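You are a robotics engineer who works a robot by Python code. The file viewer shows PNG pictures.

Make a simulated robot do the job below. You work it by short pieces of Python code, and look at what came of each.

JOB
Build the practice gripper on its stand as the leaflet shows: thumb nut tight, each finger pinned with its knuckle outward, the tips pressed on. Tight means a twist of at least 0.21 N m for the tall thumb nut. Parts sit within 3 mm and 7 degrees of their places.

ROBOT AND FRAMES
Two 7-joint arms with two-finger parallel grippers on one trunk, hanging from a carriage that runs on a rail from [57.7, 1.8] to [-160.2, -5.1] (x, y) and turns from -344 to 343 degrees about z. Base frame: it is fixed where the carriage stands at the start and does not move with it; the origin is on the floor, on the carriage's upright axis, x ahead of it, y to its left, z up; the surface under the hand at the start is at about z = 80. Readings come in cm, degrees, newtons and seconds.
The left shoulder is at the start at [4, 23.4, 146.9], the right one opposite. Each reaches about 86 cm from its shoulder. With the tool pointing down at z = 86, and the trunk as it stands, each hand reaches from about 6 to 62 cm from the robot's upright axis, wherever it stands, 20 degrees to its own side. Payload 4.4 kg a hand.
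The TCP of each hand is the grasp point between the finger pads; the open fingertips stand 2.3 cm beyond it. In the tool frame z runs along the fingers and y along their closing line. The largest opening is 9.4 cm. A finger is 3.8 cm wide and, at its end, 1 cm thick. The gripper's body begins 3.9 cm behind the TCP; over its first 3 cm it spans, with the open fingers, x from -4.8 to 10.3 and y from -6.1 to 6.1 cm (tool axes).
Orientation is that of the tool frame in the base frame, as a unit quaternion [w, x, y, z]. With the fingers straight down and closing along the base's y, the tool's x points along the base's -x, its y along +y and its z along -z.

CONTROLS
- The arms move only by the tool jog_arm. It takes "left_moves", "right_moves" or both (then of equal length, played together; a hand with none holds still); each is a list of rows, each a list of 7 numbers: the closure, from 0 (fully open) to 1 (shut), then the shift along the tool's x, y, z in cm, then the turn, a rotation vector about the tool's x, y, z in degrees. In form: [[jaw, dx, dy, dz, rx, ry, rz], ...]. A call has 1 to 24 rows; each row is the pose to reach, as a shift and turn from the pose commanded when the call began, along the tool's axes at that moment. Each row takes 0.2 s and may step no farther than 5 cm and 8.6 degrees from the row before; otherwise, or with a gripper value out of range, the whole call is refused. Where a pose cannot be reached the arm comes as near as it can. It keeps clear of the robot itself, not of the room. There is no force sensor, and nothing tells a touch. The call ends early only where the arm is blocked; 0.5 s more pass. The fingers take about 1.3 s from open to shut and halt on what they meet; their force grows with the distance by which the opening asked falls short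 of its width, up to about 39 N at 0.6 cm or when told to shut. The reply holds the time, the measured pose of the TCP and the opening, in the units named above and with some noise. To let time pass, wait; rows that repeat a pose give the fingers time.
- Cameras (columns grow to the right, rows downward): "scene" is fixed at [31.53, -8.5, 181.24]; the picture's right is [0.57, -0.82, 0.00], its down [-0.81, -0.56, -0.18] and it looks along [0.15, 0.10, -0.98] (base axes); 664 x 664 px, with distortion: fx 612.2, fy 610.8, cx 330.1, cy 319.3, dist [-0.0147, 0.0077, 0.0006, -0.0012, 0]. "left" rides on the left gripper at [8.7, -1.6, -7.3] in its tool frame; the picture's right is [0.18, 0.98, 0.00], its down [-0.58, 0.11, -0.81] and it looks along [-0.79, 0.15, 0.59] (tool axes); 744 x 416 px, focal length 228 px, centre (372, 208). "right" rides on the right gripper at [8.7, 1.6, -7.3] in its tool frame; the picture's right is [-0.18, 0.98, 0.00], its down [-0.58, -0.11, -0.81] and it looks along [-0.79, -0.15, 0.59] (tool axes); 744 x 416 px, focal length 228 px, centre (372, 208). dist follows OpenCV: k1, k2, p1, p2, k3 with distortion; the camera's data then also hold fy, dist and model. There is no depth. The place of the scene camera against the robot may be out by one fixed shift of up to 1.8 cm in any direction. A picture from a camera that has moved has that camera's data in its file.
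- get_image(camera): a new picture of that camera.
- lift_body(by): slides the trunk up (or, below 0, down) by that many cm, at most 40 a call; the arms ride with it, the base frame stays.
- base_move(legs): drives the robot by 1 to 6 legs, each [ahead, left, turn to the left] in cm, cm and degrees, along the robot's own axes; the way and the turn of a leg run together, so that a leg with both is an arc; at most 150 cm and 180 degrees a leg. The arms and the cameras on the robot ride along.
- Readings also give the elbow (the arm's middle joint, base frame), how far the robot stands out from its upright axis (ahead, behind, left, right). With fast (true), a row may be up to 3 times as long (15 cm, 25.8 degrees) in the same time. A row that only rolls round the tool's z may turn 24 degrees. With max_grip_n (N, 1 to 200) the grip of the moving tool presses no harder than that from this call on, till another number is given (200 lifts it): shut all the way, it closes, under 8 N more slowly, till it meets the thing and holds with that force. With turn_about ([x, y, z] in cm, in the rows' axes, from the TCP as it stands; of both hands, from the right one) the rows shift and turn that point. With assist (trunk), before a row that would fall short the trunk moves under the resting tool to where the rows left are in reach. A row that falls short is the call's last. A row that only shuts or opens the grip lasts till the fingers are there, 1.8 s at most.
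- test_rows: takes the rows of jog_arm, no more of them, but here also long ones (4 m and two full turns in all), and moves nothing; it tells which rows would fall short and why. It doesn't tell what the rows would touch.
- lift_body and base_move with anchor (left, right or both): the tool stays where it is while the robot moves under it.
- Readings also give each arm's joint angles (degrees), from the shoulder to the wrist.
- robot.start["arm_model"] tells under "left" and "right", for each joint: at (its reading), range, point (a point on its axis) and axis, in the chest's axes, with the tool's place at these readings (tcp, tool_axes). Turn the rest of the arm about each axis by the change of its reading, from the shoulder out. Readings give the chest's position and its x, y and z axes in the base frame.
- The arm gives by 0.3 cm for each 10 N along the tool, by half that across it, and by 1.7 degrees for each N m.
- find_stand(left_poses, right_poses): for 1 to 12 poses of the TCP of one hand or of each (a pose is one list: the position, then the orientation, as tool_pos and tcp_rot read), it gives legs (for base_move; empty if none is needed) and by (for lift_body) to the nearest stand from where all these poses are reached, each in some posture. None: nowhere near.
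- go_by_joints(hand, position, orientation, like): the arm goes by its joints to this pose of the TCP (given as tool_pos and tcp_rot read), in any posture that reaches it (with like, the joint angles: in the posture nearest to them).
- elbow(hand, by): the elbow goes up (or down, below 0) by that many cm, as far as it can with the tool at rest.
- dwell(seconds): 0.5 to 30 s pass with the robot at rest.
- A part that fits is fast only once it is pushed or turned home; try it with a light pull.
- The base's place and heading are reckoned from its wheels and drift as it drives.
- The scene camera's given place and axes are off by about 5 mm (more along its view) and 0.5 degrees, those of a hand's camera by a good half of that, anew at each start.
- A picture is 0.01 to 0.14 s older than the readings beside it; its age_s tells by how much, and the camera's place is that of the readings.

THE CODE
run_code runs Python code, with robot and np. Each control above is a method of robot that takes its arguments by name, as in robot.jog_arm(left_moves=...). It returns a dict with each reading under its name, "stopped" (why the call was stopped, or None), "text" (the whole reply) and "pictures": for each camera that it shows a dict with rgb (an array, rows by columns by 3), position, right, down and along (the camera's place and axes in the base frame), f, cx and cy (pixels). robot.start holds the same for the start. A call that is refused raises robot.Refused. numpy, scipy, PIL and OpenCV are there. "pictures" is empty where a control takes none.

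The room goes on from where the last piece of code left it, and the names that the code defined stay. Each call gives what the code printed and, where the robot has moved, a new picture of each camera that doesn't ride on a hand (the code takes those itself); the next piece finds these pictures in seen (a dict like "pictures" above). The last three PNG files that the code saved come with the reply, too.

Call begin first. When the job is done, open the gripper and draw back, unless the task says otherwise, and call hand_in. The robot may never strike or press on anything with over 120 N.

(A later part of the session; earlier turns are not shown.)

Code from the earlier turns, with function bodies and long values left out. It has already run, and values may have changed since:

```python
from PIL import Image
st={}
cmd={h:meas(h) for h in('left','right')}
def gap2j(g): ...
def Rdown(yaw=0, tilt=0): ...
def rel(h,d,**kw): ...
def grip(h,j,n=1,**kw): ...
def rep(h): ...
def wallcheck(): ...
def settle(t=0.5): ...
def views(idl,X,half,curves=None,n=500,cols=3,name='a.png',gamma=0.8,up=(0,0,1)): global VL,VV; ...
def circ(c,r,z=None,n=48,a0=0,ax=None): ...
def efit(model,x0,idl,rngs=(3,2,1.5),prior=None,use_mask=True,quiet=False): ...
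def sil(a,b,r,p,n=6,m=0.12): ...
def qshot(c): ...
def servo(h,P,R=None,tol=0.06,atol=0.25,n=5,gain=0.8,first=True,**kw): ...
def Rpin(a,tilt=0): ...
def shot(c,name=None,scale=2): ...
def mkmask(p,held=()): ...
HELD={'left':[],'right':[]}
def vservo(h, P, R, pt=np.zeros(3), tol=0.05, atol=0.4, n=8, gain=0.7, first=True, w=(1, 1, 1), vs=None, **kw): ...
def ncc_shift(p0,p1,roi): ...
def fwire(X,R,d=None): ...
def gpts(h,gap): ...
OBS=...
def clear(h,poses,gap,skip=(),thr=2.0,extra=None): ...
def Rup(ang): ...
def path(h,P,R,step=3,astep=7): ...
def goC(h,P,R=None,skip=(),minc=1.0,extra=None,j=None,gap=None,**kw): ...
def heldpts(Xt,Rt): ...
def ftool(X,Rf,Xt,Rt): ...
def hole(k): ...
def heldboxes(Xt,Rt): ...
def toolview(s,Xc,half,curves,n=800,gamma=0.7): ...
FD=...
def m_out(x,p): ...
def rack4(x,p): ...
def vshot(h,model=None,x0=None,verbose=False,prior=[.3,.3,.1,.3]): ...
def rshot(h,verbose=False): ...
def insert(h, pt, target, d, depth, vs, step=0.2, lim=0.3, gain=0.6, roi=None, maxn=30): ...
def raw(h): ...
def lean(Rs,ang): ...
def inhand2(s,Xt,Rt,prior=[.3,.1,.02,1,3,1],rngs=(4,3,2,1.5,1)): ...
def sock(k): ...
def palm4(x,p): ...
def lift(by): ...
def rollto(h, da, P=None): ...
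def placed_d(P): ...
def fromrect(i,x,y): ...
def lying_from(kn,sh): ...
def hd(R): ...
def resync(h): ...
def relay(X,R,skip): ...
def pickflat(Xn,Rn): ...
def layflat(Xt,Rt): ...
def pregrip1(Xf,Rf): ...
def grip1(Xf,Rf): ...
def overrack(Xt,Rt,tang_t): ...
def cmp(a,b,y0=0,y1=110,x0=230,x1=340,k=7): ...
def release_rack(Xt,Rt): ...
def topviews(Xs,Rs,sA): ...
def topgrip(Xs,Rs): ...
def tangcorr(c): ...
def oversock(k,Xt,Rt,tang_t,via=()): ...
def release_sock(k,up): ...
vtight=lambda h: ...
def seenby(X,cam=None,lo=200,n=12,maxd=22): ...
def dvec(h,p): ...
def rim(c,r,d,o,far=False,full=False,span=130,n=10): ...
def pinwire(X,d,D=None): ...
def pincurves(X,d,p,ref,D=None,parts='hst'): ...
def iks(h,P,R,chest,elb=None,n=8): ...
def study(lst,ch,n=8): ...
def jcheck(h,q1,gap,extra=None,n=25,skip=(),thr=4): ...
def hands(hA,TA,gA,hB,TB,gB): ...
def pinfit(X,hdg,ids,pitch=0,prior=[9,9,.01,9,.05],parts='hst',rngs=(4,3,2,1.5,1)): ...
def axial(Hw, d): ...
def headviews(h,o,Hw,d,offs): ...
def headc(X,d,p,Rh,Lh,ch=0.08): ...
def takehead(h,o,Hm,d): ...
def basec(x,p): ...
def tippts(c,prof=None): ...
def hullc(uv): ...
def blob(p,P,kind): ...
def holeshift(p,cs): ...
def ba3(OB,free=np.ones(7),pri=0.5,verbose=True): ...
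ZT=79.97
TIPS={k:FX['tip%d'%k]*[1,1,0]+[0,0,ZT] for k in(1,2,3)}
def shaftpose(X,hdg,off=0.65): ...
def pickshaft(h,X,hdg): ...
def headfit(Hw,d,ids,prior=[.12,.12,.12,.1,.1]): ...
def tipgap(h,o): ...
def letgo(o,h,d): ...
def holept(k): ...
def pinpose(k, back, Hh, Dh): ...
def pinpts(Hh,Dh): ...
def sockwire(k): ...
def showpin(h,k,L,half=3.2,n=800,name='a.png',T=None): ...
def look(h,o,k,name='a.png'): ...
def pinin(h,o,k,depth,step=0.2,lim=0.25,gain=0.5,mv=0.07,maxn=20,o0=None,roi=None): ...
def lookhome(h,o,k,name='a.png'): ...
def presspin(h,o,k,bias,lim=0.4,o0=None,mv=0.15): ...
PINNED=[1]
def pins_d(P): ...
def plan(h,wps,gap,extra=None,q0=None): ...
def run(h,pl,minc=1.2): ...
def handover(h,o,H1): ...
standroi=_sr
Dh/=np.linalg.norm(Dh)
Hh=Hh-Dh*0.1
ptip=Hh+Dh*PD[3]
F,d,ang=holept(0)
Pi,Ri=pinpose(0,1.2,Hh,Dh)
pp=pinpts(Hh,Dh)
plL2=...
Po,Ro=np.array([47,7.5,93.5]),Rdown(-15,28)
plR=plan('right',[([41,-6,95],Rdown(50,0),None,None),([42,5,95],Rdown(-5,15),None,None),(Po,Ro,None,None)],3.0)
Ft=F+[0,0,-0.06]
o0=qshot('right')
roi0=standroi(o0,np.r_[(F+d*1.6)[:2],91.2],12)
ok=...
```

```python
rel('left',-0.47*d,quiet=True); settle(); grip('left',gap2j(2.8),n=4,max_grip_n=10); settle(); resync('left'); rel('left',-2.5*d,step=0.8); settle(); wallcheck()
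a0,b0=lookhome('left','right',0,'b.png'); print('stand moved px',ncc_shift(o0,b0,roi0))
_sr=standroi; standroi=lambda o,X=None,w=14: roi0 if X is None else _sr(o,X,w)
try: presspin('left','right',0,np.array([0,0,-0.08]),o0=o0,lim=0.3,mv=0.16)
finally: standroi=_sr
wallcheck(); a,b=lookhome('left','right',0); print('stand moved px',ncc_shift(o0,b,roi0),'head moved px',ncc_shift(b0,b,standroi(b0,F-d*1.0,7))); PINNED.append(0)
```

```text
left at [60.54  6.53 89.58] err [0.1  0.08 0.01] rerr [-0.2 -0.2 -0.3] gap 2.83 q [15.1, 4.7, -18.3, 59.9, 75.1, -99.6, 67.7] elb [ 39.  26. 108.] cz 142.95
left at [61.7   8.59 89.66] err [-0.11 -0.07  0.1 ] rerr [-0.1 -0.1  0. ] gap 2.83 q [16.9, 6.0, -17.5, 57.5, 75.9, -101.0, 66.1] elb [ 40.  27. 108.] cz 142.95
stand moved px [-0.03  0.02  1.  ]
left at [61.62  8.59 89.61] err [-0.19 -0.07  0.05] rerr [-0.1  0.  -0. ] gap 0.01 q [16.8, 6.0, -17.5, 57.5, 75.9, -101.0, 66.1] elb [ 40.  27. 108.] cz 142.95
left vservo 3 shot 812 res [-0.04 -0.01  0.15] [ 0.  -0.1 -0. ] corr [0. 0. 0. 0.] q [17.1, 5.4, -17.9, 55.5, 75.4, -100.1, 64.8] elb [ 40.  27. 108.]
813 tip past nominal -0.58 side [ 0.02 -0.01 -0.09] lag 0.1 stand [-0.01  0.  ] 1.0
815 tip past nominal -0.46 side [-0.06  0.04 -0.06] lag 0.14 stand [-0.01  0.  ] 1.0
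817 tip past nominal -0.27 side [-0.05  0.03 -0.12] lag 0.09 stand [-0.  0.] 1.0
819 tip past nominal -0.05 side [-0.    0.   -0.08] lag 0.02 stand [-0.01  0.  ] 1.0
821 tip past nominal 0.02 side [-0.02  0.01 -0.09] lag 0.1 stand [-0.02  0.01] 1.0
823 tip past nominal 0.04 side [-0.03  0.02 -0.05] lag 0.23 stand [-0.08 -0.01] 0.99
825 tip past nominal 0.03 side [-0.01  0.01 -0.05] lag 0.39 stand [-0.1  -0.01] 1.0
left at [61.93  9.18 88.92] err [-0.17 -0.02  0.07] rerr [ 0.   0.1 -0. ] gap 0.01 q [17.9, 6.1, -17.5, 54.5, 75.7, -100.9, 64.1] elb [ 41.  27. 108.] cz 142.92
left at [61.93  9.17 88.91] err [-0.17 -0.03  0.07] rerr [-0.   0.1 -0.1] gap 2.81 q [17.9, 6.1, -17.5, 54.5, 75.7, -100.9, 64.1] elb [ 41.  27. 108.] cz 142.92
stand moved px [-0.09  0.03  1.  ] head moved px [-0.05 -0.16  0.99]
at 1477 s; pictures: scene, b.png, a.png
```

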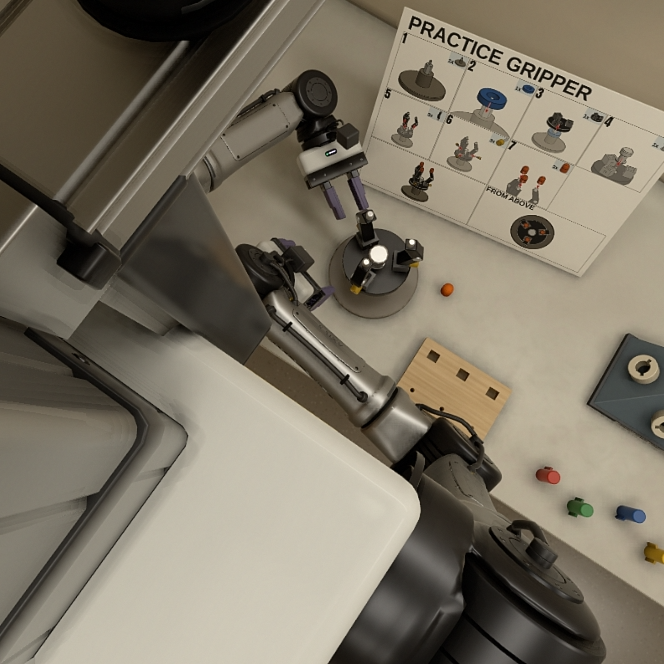

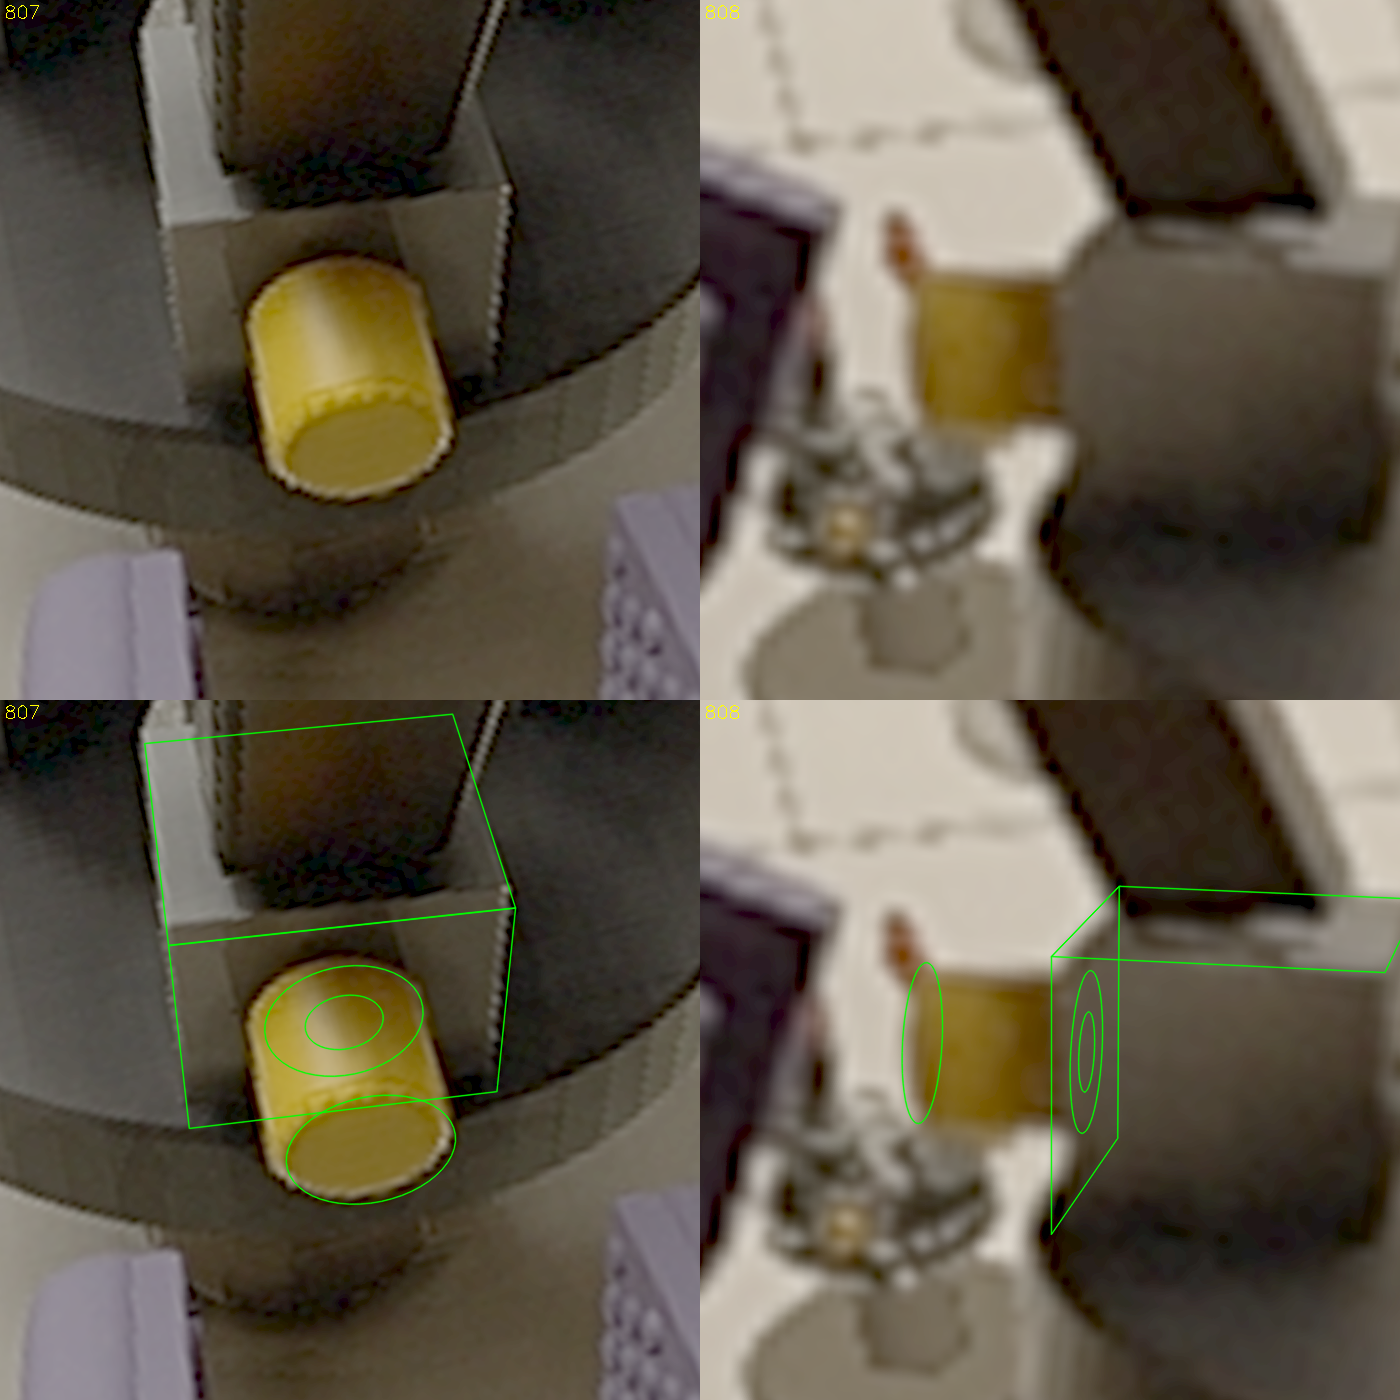

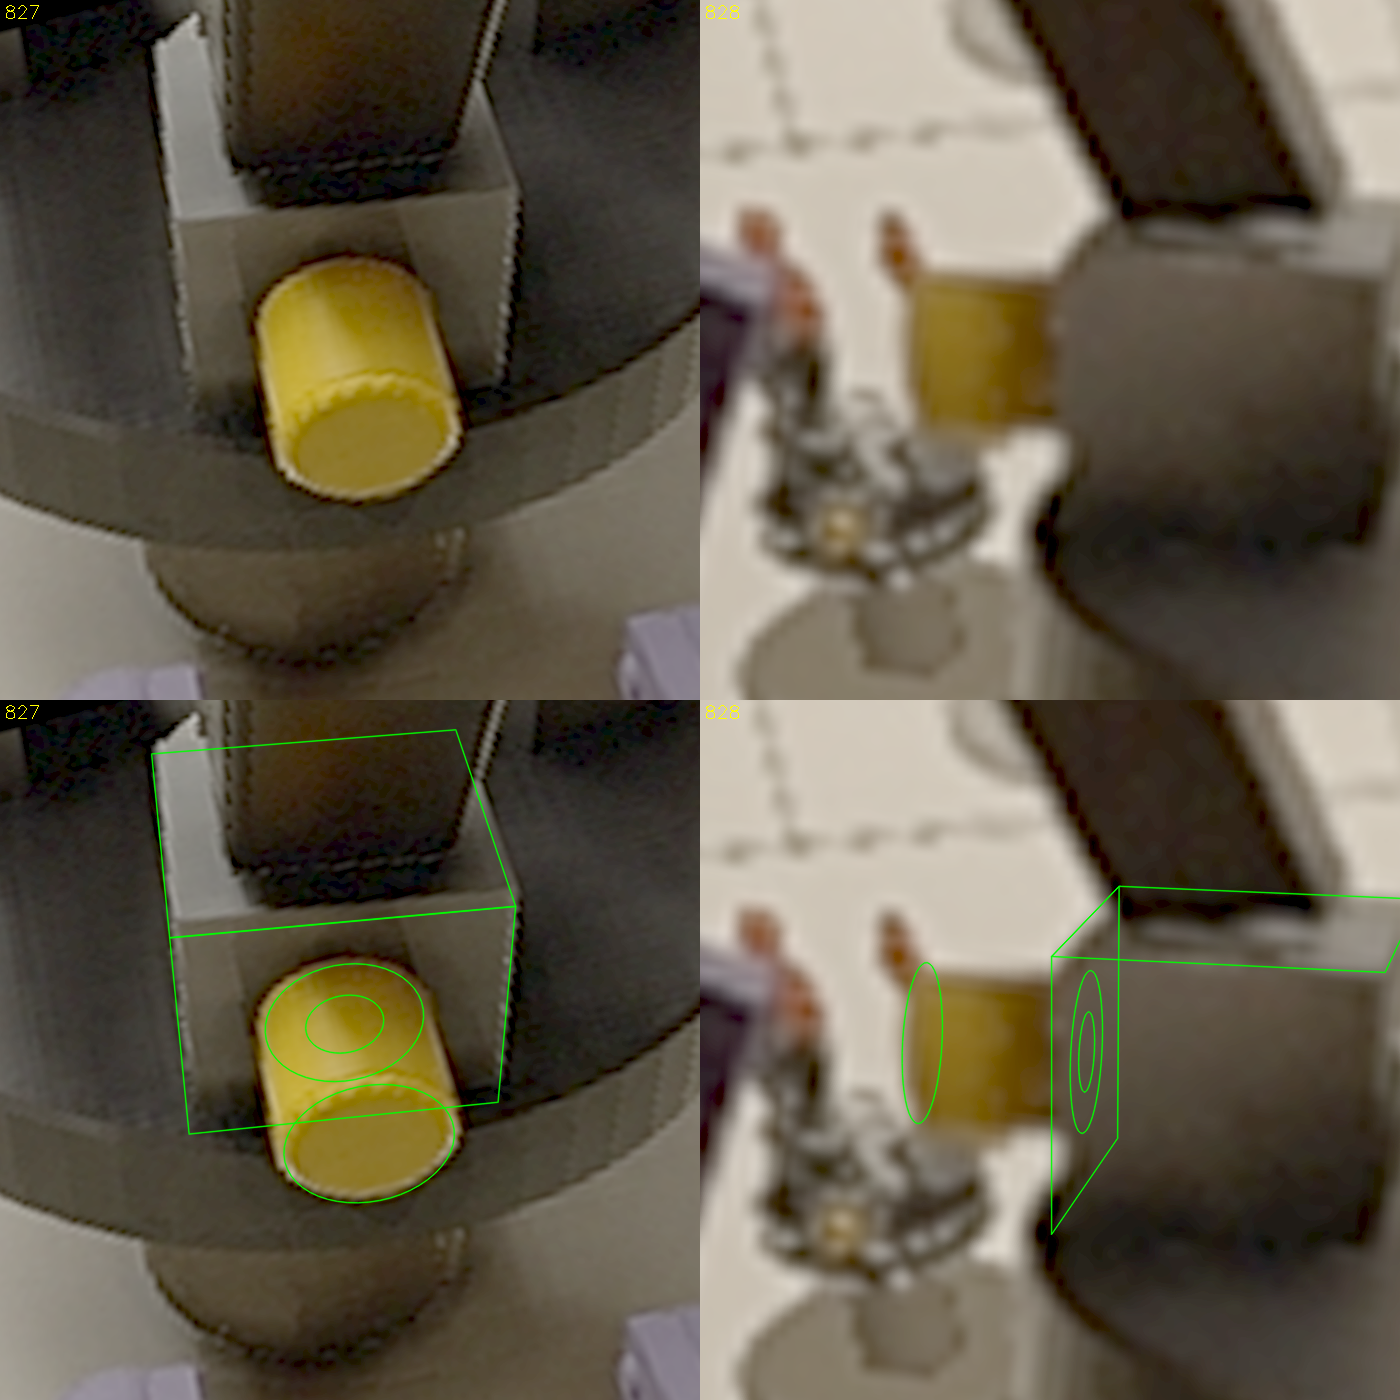

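```python
resync('right'); resync('left'); Rt0=Rdown(20)
plR=plan('right',[([42,8,94],Rdown(5,5),None,None),(TIPS[1]+[0,0,9],Rt0,None,None)],8.0); 
plL=plan('left',[([60,12.5,91],Rpin(66,20),(1,27.5),None),([55,14,99],Rdown(90,-40),(1,25),None),([54,17,103],Rdown(0,0),(1,25),[-5,2,-10,110,15,-95,0]),([55,17.5,101],Rdown(-88,42),(1,24),[-10,0,0,110,40,-100,-85])],2.8)
print([min(min(hands('right',plR[-1][:2],3.2,'left',T,2.8).values(),default=9) for T in p[5][::4]) for p in plL])
ids=[654,670,761,547,552,548]
```

```text
[42  8 94] [  12.1    6.7  -78.5  106.5    8.5 -100.8   75.3] 0.0 [ 34.9 -24.1 106.3] elbow y -24.1 -22.9 min z tcp 93.4 {('fing', 'placed'): 2.14, ('fing', 'pins'): 2.95, ('fing', 'stand'): 3.49, ('body', 'placed'): 3.49}
[40.  11.6 89. ] [ 13.5   1.7 -82.9  93.   13.6 -93.   63.6] 0.0 [ 35.6 -20.8 106.5] elbow y -24.1 -20.8 min z tcp 88.9 {}
[60.  12.5 91. ] [   8.7    5.7   -5.1   69.3   71.6 -105.1   70.5] 0.0 [ 35.1  27.5 106.5] elbow y 27.2 27.6 min z tcp 89.0 {('fing', 'pins'): 1.77, ('body', 'leaflet'): 2.16, ('fing', 'stand'): 2.92, ('fing', 'placed'): 3.37}
[55 14 99] [ -10.1    1.5   -0.7  116.    42.3 -101.4  101.2] 0.0 [ 22.8  25.  105.5] elbow y 25.0 27.6 min z tcp 91.0 {('fing', 'placed'): 2.0, ('fing', 'pins'): 3.78}
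[ 54  17 103] [   5.1   26.   -35.1  127.    26.4 -113.    47.3] 0.15 [ 31.9  38.9 108.8] elbow y 25.0 38.9 min z tcp 99.0 {('fing', 'placed'): 3.8}
[ 55.   17.5 101. ] [  -9.7   -0.8    7.8  118.5   44.9 -107.7  -81.2] 0.0 [ 23.1  24.  105.5] elbow y 24.0 38.9 min z tcp 101.0 {}
[9, 5.08, 0.45, 0.45]
at 1477 s; pictures: none, as the robot has not moved
```

```python
grip('right',gap2j(3.2),n=4); run('right',plR); a=mkmask(qshot('right')); goC('right',TIPS[1]+[0,0,5.6],Rt0,skip=('tip1',)); settle(); b=mkmask(shot('right','right'))
L=[a['id'],b['id'],761,547,566,652]
views(L,TIPS[1]+[0,0,1.3],2.5,[circ([*TIPS[1][:2],ZT+z],r) for z,r in((0,.88),(1.4,.88),(2.7,.2))],n=420,cols=6,gamma=0.6,name='b.png')
views([670,552,581,432,761,741],TIPS[3]+[0,0,1.3],2.5,None,n=420,cols=6,gamma=0.6)
```

```text
right at [47.08  7.5  93.52] err [ 0.01 -0.01 -0.01] rerr [ 0.  0. -0.] gap 3.24 q [12.1, 5.0, -80.8, 101.3, -15.4, -100.6, 92.8] elb [ 35. -23. 106.] cz 142.92
right at [42.03  7.95 93.99] err [ 0.03 -0.05 -0.01] rerr [-0.2 -0.1  0.1] gap 3.24 q [10.6, 6.5, -76.8, 106.6, 7.1, -101.2, 73.2] elb [ 34. -24. 106.] cz 142.91
right at [40.12 11.63 88.97] err [0.13 0.03 0.  ] rerr [-0.3  0.1 -0.1] gap 3.24 q [15.1, 1.9, -84.4, 93.2, 15.2, -93.0, 65.2] elb [ 36. -21. 107.] cz 142.87
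right at [40.02 11.67 85.66] err [0.03 0.07 0.09] rerr [ 0.4 -0.1 -0.1] gap 3.24 q [14.1, 1.6, -84.6, 87.4, 14.1, -86.8, 64.1] elb [ 36. -21. 106.] cz 142.88
shot 830 right
at 1483 s; pictures: scene, right.png
```

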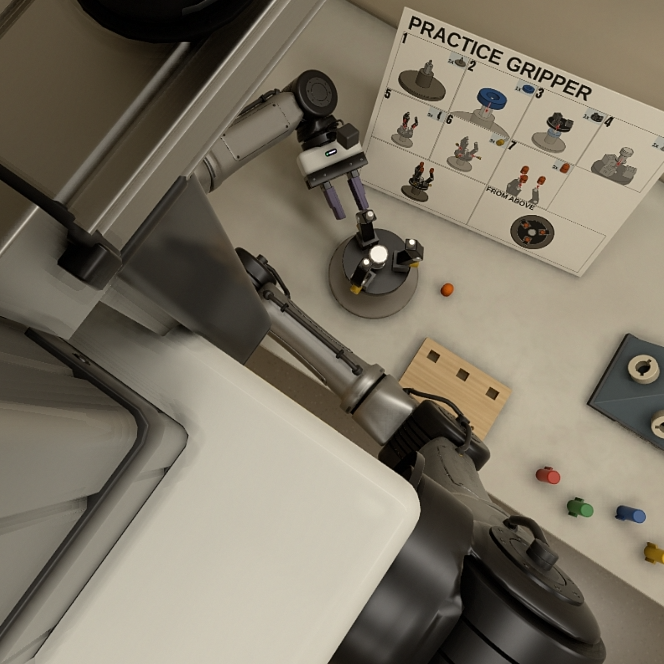

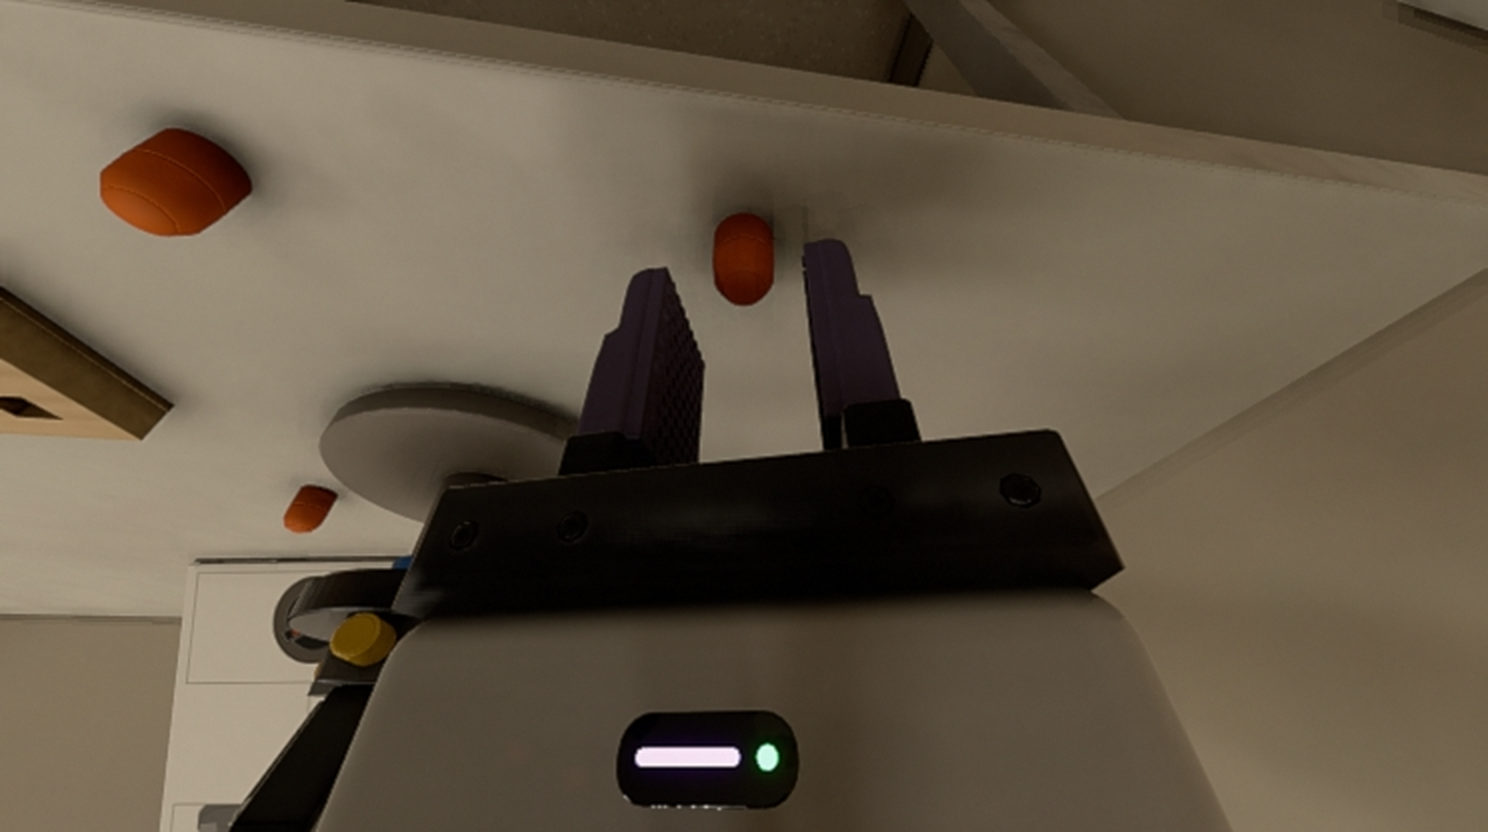

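View /workdir/runs/start0/b.png

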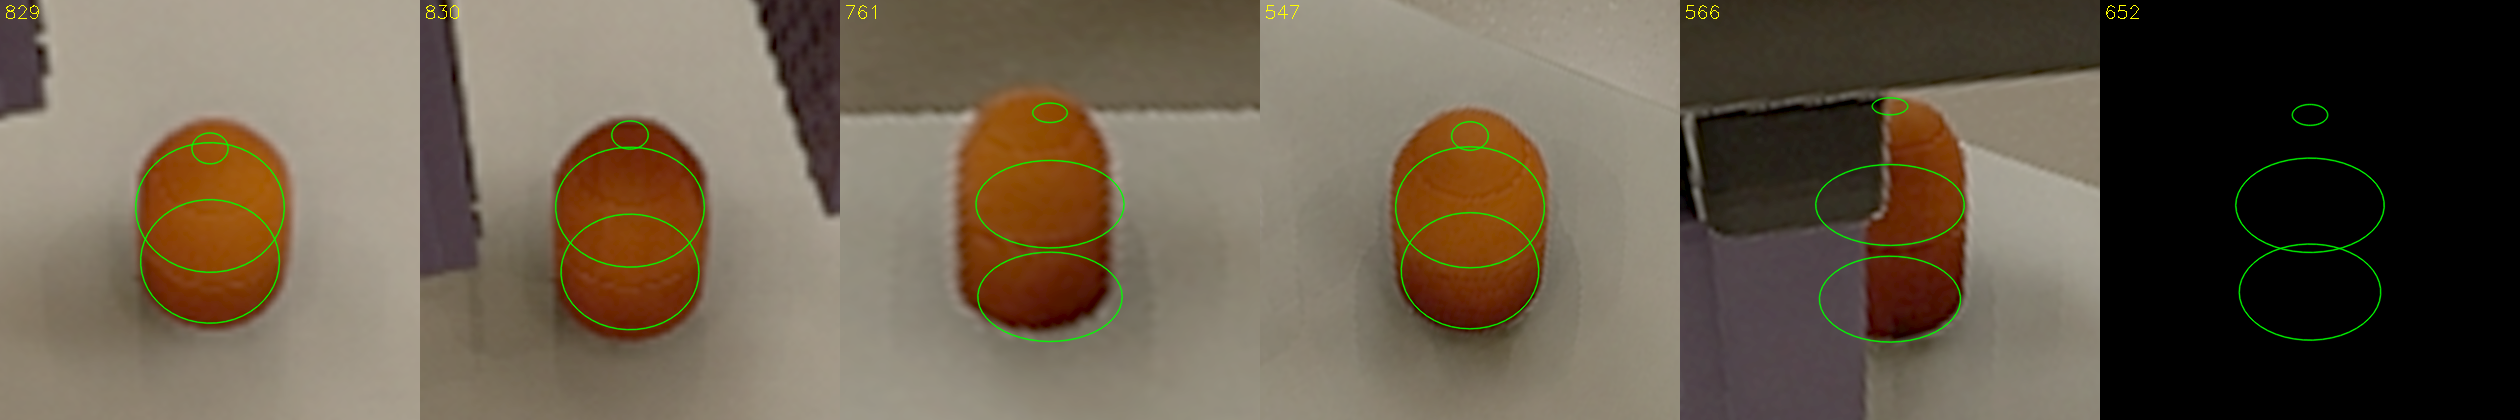

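View /workdir/runs/start0/a.png

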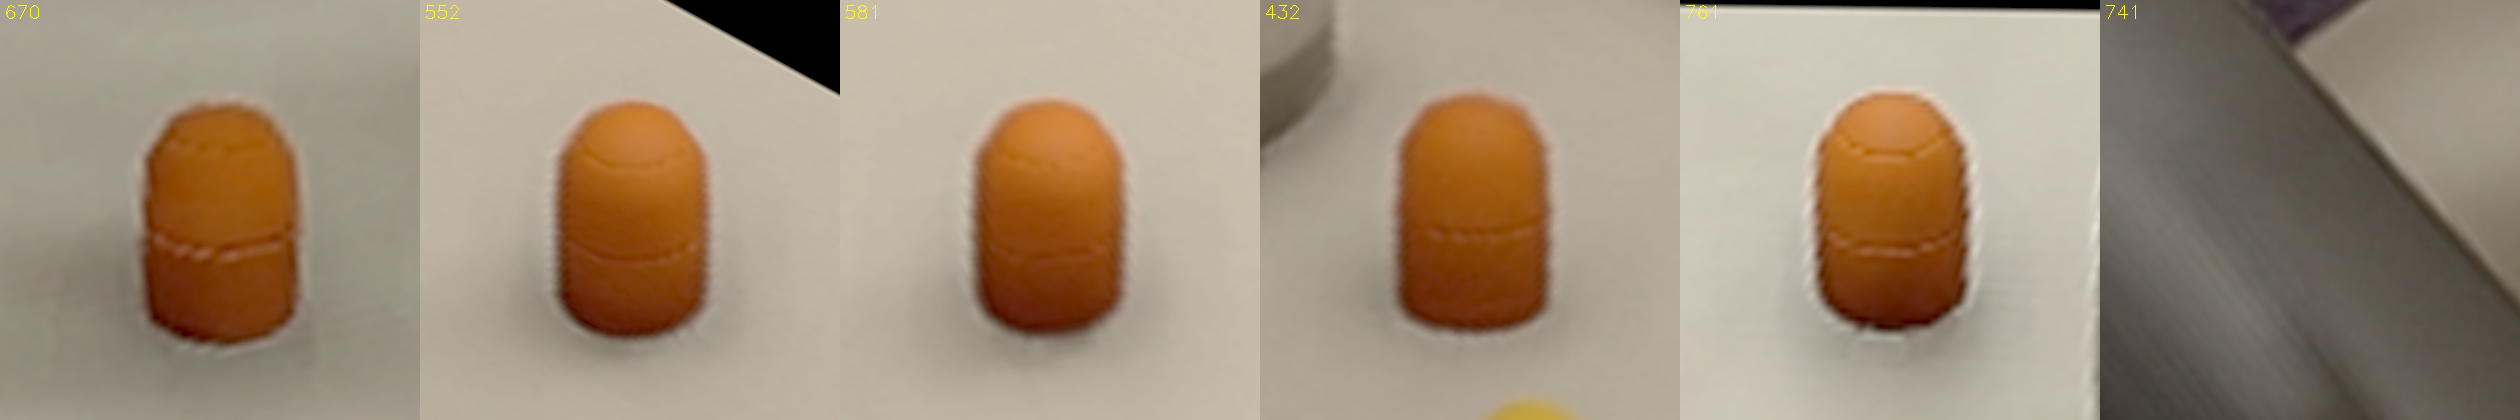

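```python
TR_=0.905; EZ=np.array([0,0,1.])
def tipc(X,ax,p,R=None):
    R=R or TR_; o=np.array(p['position']); return sil(X+ax*0.1,X+ax*1.95,R,p,n=10)+[rim(X+ax*0.02,R-0.02,ax,o,span=140,n=14),rim(X+ax*2.62,0.52,ax,o,far=True,span=70,n=5)]
def tipwire(X,ax): return [circ(X+ax*z,r,ax=ax) for z,r in((0,TR_),(2.0,TR_),(2.62,.52))]
def picktip(k,yaw,ids):
    x=efit(lambda x,p:tipc(np.r_[x[:2],ZT],EZ,p)[:3],TIPS[k][:2],ids,rngs=(3,2,1.5,1)); X=np.r_[x,ZT]; TIPS[k]=X; Rg=Rdown(yaw); Pg=X+[0,0,2.7]
    servo('right',Pg+[0,0,2.6],Rg,tol=0.12,n=1,step=1); servo('right',Pg,Rg,tol=0.08,n=3,step=0.8); a=mkmask(qshot('right'))
    xa=efit(lambda x,p:tipc(np.r_[x[:2],ZT],EZ,p)[:3],X[:2],[a['id']],rngs=(3,2,1.5,1))
    grip('right',1.0,max_grip_n=6); settle(); grip('right',1.0,n=2,max_grip_n=25); settle(); b=mkmask(qshot('right')); P,R=b['T']
    Bt=R.T@(np.r_[xa,ZT]-P); print('bottom in tool',Bt.round(2),'gap',st['right_finger_gap']); assert 1.6<st['right_finger_gap']<1.95; Bt[1]=0
    rel('right',[0,0,1],step=0.5,quiet=True); rel('right',[0,0,5],step=2); settle(); c=mkmask(qshot('right')); P,R=c['T']; del OBS['tip%d'%k]
    views([a['id']],X+[0,0,1.3],2.5,tipwire(np.r_[xa,ZT],EZ),n=600,gamma=0.55); A=np.array(Image.open('a.png'))
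    views([c['id']],P+R@Bt+[0,0,1.3],2.5,tipwire(P+R@Bt,-R[:,2]),n=600,gamma=0.55); Image.fromarray(np.hstack([A,np.array(Image.open('a.png'))])).save('a.png')
    return Bt,c
Bt,c1=picktip(1,20,[a['id'],b['id']])
```

```text
fit [39.855 11.558] n 68 med 0.34
right servo 1 at [39.91 11.6  85.26] res [-0.06 -0.04  0.01] [ 0.3  0.  -0.4] gap 3.24 q [14.1, 1.3, -84.9, 86.3, 14.1, -86.7, 63.6] elb [ 36. -20. 106.]
right servo 3 at [39.84 11.62 82.71] res [ 0.01 -0.06 -0.04] [ 0.3 -0.1  0.2] gap 3.24 q [13.2, 0.4, -84.8, 81.0, 13.3, -82.4, 63.1] elb [ 35. -20. 106.]
fit [39.947 11.498] n 33 med 0.27
right at [39.82 11.63 82.71] err [-0.1   0.04  0.13] rerr [ 0.2  0.1 -0.1] gap 1.8 q [13.2, 0.4, -84.8, 81.0, 13.4, -82.3, 62.9] elb [ 35. -20. 106.] cz 142.87
right at [39.82 11.63 82.71] err [-0.1   0.04  0.13] rerr [ 0.2  0.1 -0.1] gap 1.77 q [13.2, 0.4, -84.8, 81.0, 13.4, -82.3, 62.9] elb [ 35. -20. 106.] cz 142.87
bottom in tool [-0.08 -0.15  2.76] gap 1.75
right at [39.99 11.74 88.42] err [ 0.07  0.15 -0.16] rerr [ 0.1  0.  -0.1] gap 1.75 q [14.5, 1.6, -84.1, 91.9, 14.6, -92.1, 64.5] elb [ 36. -21. 107.] cz 143.0
at 1497 s; pictures: scene, a.png
```

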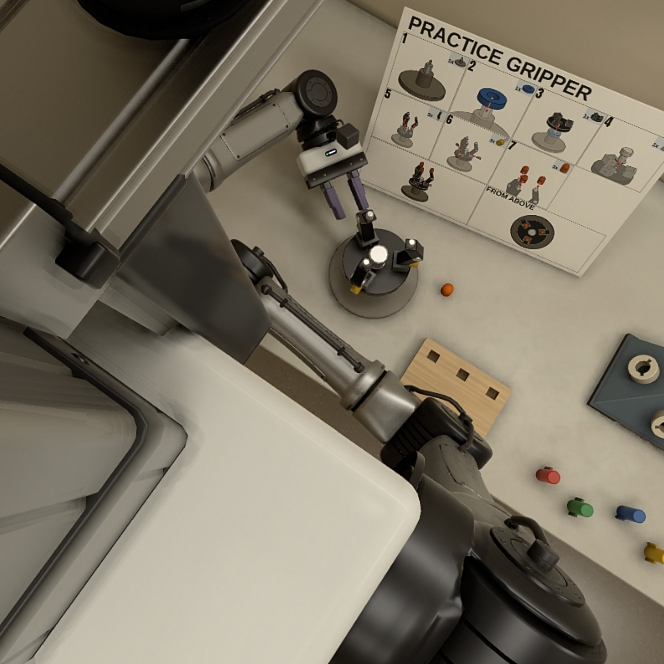

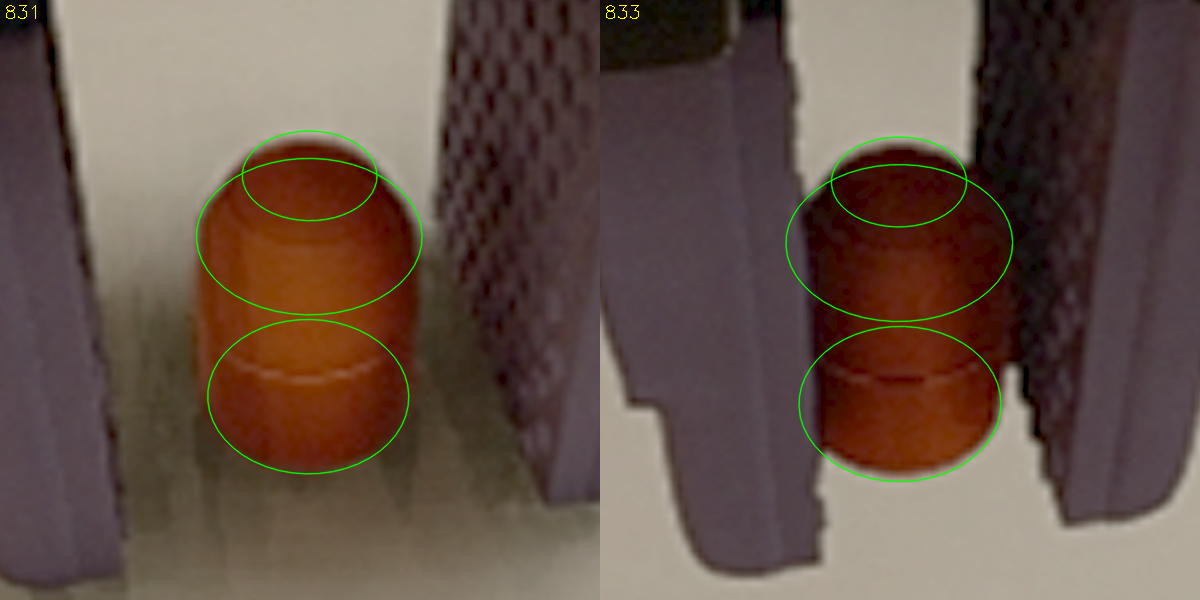

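```python
import inspect
for h in cmd: print(h,cmd[h][0].round(2),st[h+'_joint angles'],st[h+'_elbow'],st[h+'_finger_gap'])
print({k:v for k,v in st.items() if 'chest' in k or 'base' in k})
print(HELD)
ps=path('right',[44,-10,96],Rdown(20),1.5,5); print(clear('right',ps,1.8,thr=4))
ps=path('right',[40,0,92],Rdown(20),1.5,5); print(clear('right',ps,1.8,thr=4))
```

```text
left [61.91  9.15 88.94] [18.0, 6.0, -17.5, 54.3, 75.7, -100.8, 63.9] [40.6, 27.35, 108.04] 2.81
right [39.92 11.59 88.58] [14.5, 1.6, -84.0, 92.0, 14.7, -92.1, 64.4] [36.25, -20.59, 106.83] 1.75
{'chest position': [22.33, 0.72, 143.0], 'chest axes': [[1.0, 0.0026, 0.0], [-0.0026, 1.0, 0.0], [0.0, 0.0, 1.0]]}
{'left': [], 'right': []}
{('body', 'placed'): 2.68, ('fing', 'placed'): 3.85}
{}
at 1497 s; pictures: none, as the robot has not moved
```

```python
tipx=np.vstack([circ(Bt+[0,0,-z],0.95,n=8) for z in (0,1.4)])
goC('right',[40,0,92],Rdown(20),extra=tipx); goC('right',[41,-12,96],Rdown(20),extra=tipx); settle(); rep('right')
pl=plan('left',[([60,12.5,91],Rpin(66,20),(1,27.5),None),([55,14,99],Rdown(90,-40),(1,25),None)],2.8)
```

```text
right at [39.91 -0.01 91.79] err [-0.09 -0.01 -0.21] rerr [0.2 0.1 0. ] gap 1.75 q [14.7, 19.9, -82.6, 113.7, 17.2, -95.4, 64.6] elb [ 36. -33. 108.] cz 142.98
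right at [ 40.9  -12.    95.96] err [-0.1  -0.   -0.04] rerr [0.3 0.  0. ] gap 1.75 q [15.1, 39.6, -78.4, 129.9, 22.3, -92.8, 61.8] elb [ 35. -44. 113.] cz 142.79
right at [ 40.92 -11.98  95.95] err [-0.08  0.02 -0.05] rerr [0.2 0.  0. ] gap 1.75 q [15.1, 39.5, -78.4, 129.8, 22.3, -92.9, 61.8] elb [ 35. -44. 113.] cz 142.8
[60.  12.5 91. ] [   8.7    5.6   -5.1   69.6   71.6 -105.2   70.7] 0.0 [ 35.   27.5 106.4] elbow y 27.1 27.5 min z tcp 88.9 {('fing', 'pins'): 1.68, ('body', 'leaflet'): 2.11, ('fing', 'stand'): 2.81, ('fing', 'placed'): 3.29}
[55 14 99] [ -10.     1.4   -0.7  116.1   42.3 -101.5  101.4] 0.0 [ 22.9  25.  105.4] elbow y 25.0 27.5 min z tcp 91.0 {('fing', 'placed'): 1.99, ('fing', 'pins'): 3.74}
at 1500 s; pictures: scene
```

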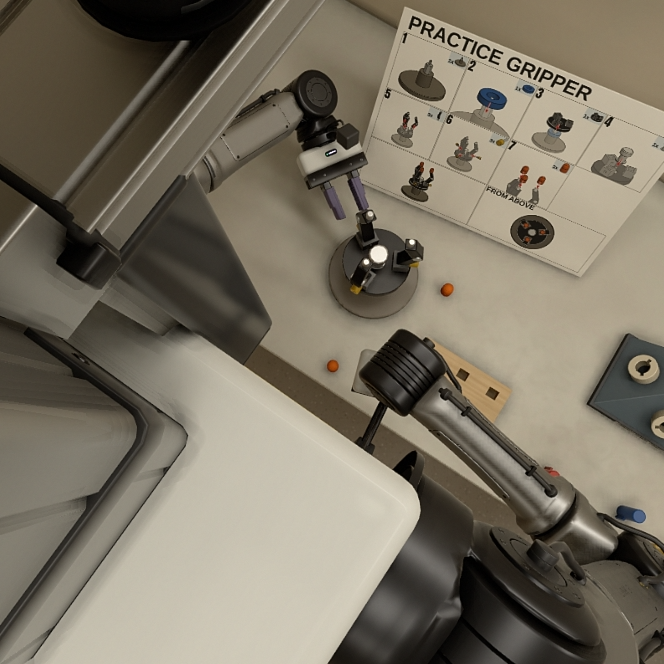

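```python
run('left',pl); rep('left'); s=shot('left','l')
print(hands('left',cmd['left'],2.8,'right',cmd['right'],1.8))
pl=plan('left',[([55,17.5,101],Rdown(-88,42),(1,25),[-10,-1,8,118,45,-108,-81])],2.8)
```

```text
left at [59.93 12.5  90.96] err [-0.07 -0.   -0.04] rerr [ 0.2 -0.  -0.1] gap 2.81 q [8.9, 6.3, -6.4, 69.4, 72.5, -104.3, 70.9] elb [ 35.  28. 107.] cz 142.82
left at [55.02 13.97 99.  ] err [ 0.02 -0.03  0.  ] rerr [ 0.2 -0.   0. ] gap 2.81 q [-10.0, 1.7, -1.2, 116.1, 42.3, -101.0, 101.8] elb [ 23.  25. 106.] cz 142.77
left at [55.01 13.93 98.93] err [-0.    0.02  0.01] rerr [ 0.  0. -0.] gap 2.81 q [-10.0, 1.7, -1.2, 116.0, 42.4, -101.0, 101.7] elb [ 23.  25. 105.] cz 142.77
shot 834 left
{}
[ 55.   17.5 101. ] [  -9.8    0.8    6.6  118.7   46.2 -106.6  -79.7] 0.0 [ 23.   25.  105.4] elbow y 25.0 25.1 min z tcp 98.9 {('fing', 'placed'): 3.99}
at 1504 s; pictures: scene, l.png
```

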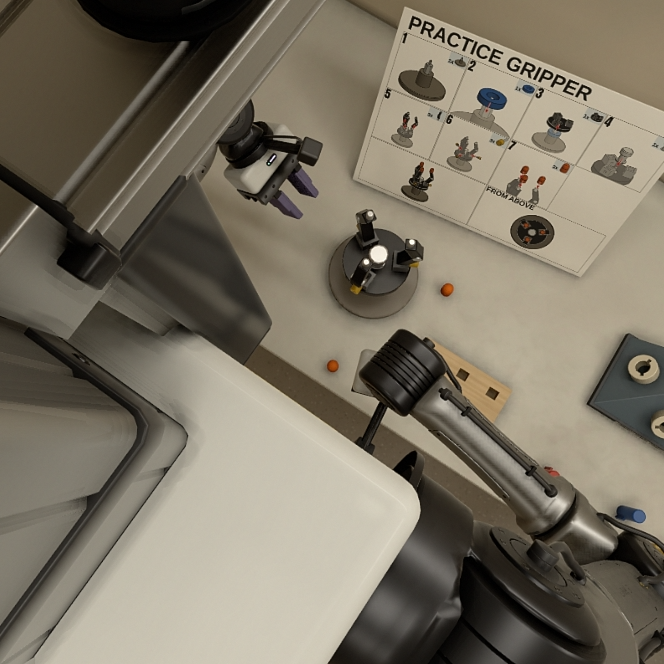

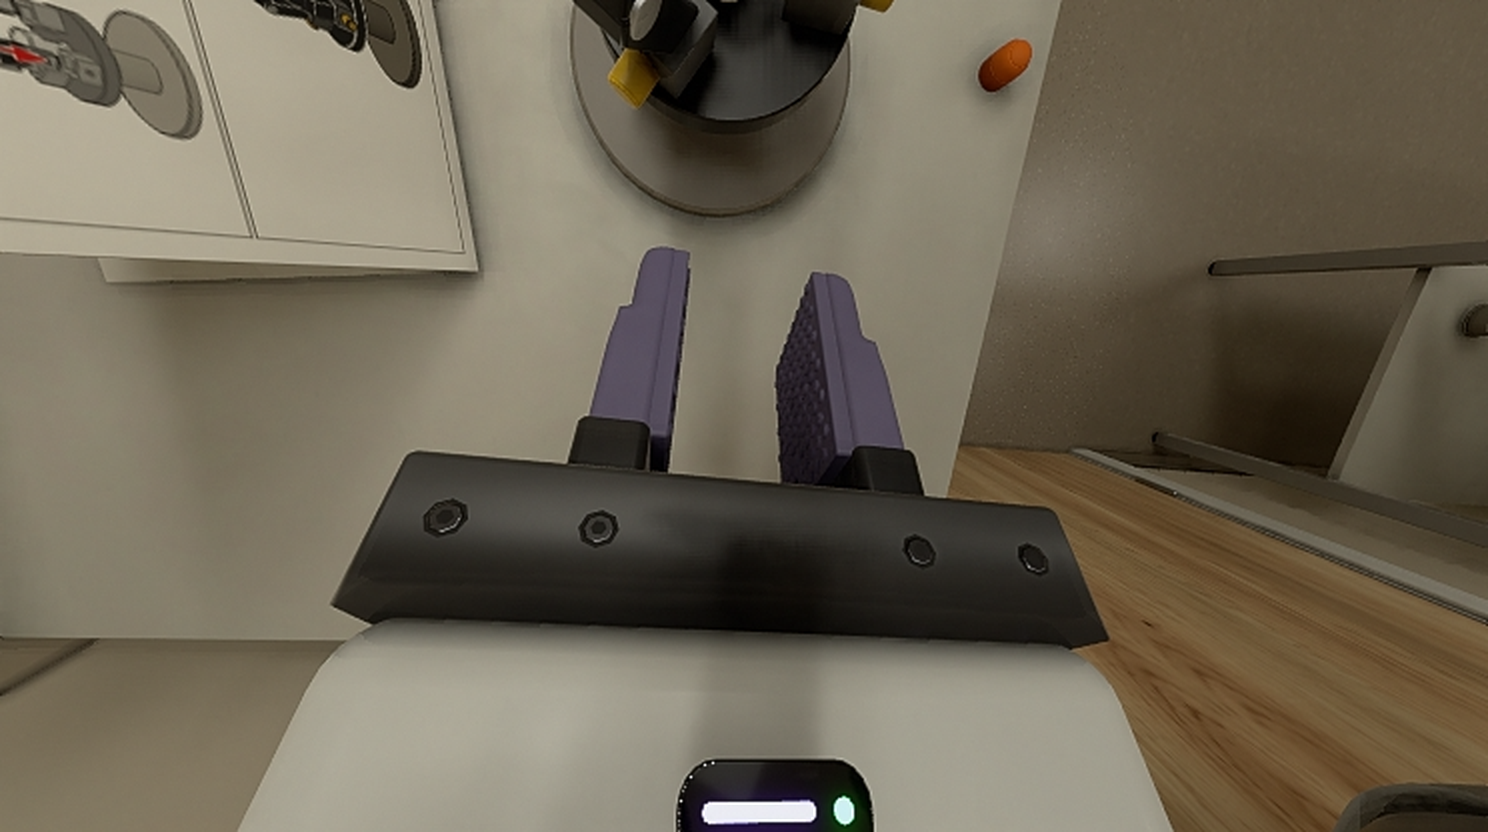

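```python
run('left',pl); rep('left'); s=shot('left','l'); print(np.round(s['position'],1))
```

```text
left at [ 55.09  17.51 100.97] err [ 0.09  0.01 -0.03] rerr [ 0.1  0.2 -0.2] gap 2.81 q [-9.9, 4.1, 4.0, 118.5, 48.4, -103.9, -77.0] elb [ 23.  27. 105.] cz 142.74
left at [ 55.08  17.45 100.99] err [ 0.    0.01 -0.  ] rerr [-0.  0. -0.] gap 2.81 q [-9.9, 4.1, 4.0, 118.5, 48.4, -103.9, -77.0] elb [ 23.  27. 105.] cz 142.74
shot 835 left
[ 53.3  28.3 100.6]
at 1508 s; pictures: scene, l.png
```

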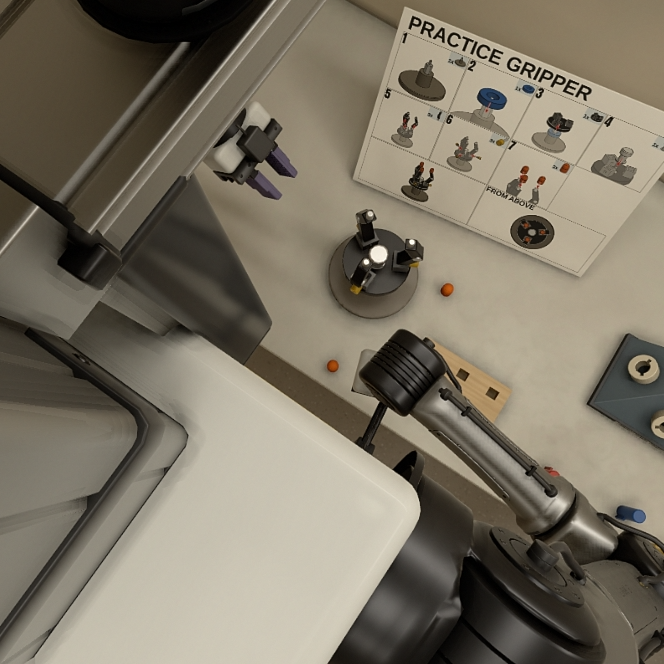

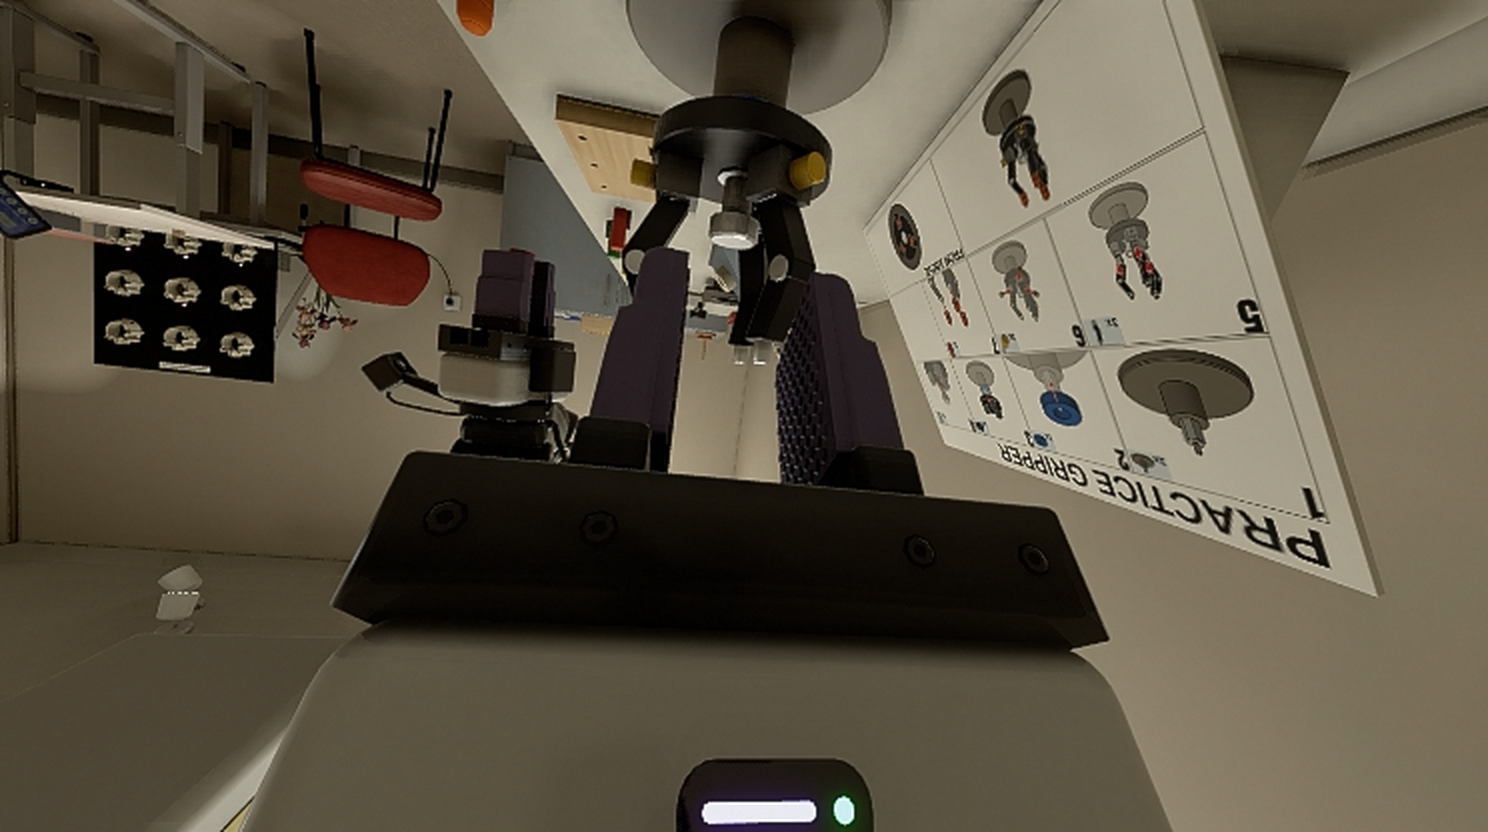

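```python
lift(5); wallcheck(); grip('left',0.0); settle()
pl=plan('left',[([55,13.5,101.5],Rdown(-88,42),(1,25),None)],9.4)
for k in range(3): 
    S=sock(k); print(k,np.round(S[0] if isinstance(S,tuple) else S,2))
print(np.round(FD,2))
```

```text
left at [ 55.07  17.56 106.01] err [-0.    0.12  0.01] rerr [-0.   0.1  0. ] gap 2.81 q [-9.9, 3.5, 4.4, 118.5, 48.0, -104.3, -77.4] elb [ 23.  27. 111.] cz 147.86
right at [ 40.93 -11.94 100.92] err [-0.07  0.06 -0.08] rerr [0.2 0.  0. ] gap 1.75 q [15.5, 39.6, -79.0, 129.7, 22.4, -92.6, 62.2] elb [ 36. -44. 118.] cz 147.86
left at [ 55.05  17.51 105.96] err [-0.02  0.07 -0.04] rerr [-0.1  0.1 -0.2] gap 9.41 q [-9.9, 3.5, 4.3, 118.4, 48.0, -104.3, -77.5] elb [ 23.  27. 111.] cz 147.86
[ 55.   13.5 101.5] [-11.2   1.3  -1.  112.   43.3 -95.8 -80.4] 0.0 [ 22.1  25.  110.5] elbow y 25.0 26.7 min z tcp 101.5 {}
0 [58.3   2.94 91.14]
1 [52.87 -0.1  91.14]
2 [58.22 -3.28 91.14]
[-2.23  0.66  0.8   0.84  0.87  3.58  2.55  4.4   0.81  3.78  7.48  0.88 -0.75  2.34  0.73  3.93  1.65  0.65  1.05 -0.    0.48  8.72]
at 1512 s; pictures: scene
```

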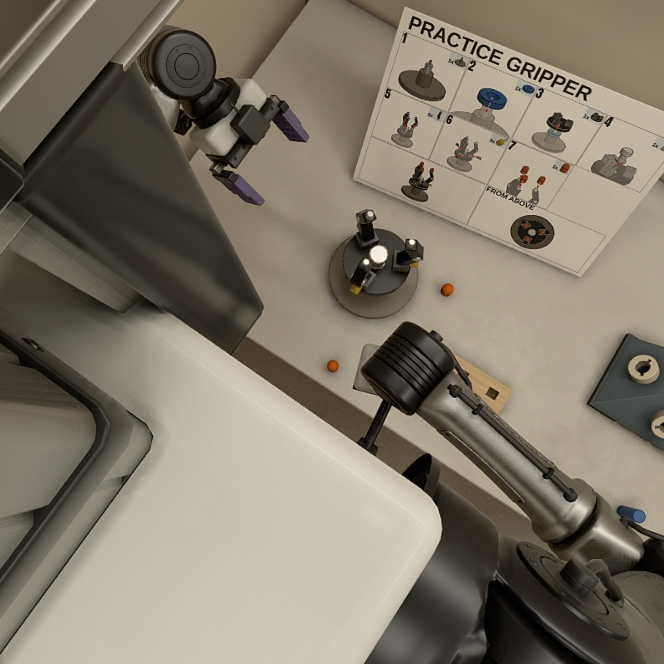

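```python
TL=(np.array([55,13.5,101.5]),Rdown(-88,42))
for k in range(3):
    for dz in (101.4,105):
        print(k,dz,hands('left',TL,9.4,'right',(np.r_[sock(k)[0][:2],dz],Rdown(20)),3.2))
run('left',pl); rep('left'); L0=mkmask(shot('left','l')); print(np.round(L0['position'],1))
def studX(k): return sock(k)[0]+[0,0,FD[21]]
def fw(k): return fwire(sock(k)[0],Rup(sock(k)[1]))
views([L0['id']],[56.4,0,97],7,sum([fw(k) for k in range(3)],[]),n=900,gamma=0.6)
```

```text
0 101.4 {('fing', 'body'): 4.29, ('fing', 'fing'): 4.34, ('body', 'body'): 4.73}
0 105 {('body', 'body'): 4.78, ('fing', 'fing'): 5.06}
1 101.4 {}
1 105 {}
2 101.4 {}
2 105 {}
left at [ 55.06  13.5  101.49] err [ 0.06 -0.   -0.01] rerr [ 0.1  0.2 -0.2] gap 9.41 q [-11.0, 3.1, -2.5, 111.7, 44.5, -94.5, -78.9] elb [ 22.  26. 110.] cz 147.94
left at [ 55.04  13.45 101.5 ] err [0.   0.01 0.01] rerr [-0.  0. -0.] gap 9.41 q [-11.0, 3.1, -2.5, 111.8, 44.5, -94.6, -78.9] elb [ 22.  26. 110.] cz 147.94
shot 836 left
[ 53.3  24.3 101.1]
at 1514 s; pictures: scene, l.png, a.png
```

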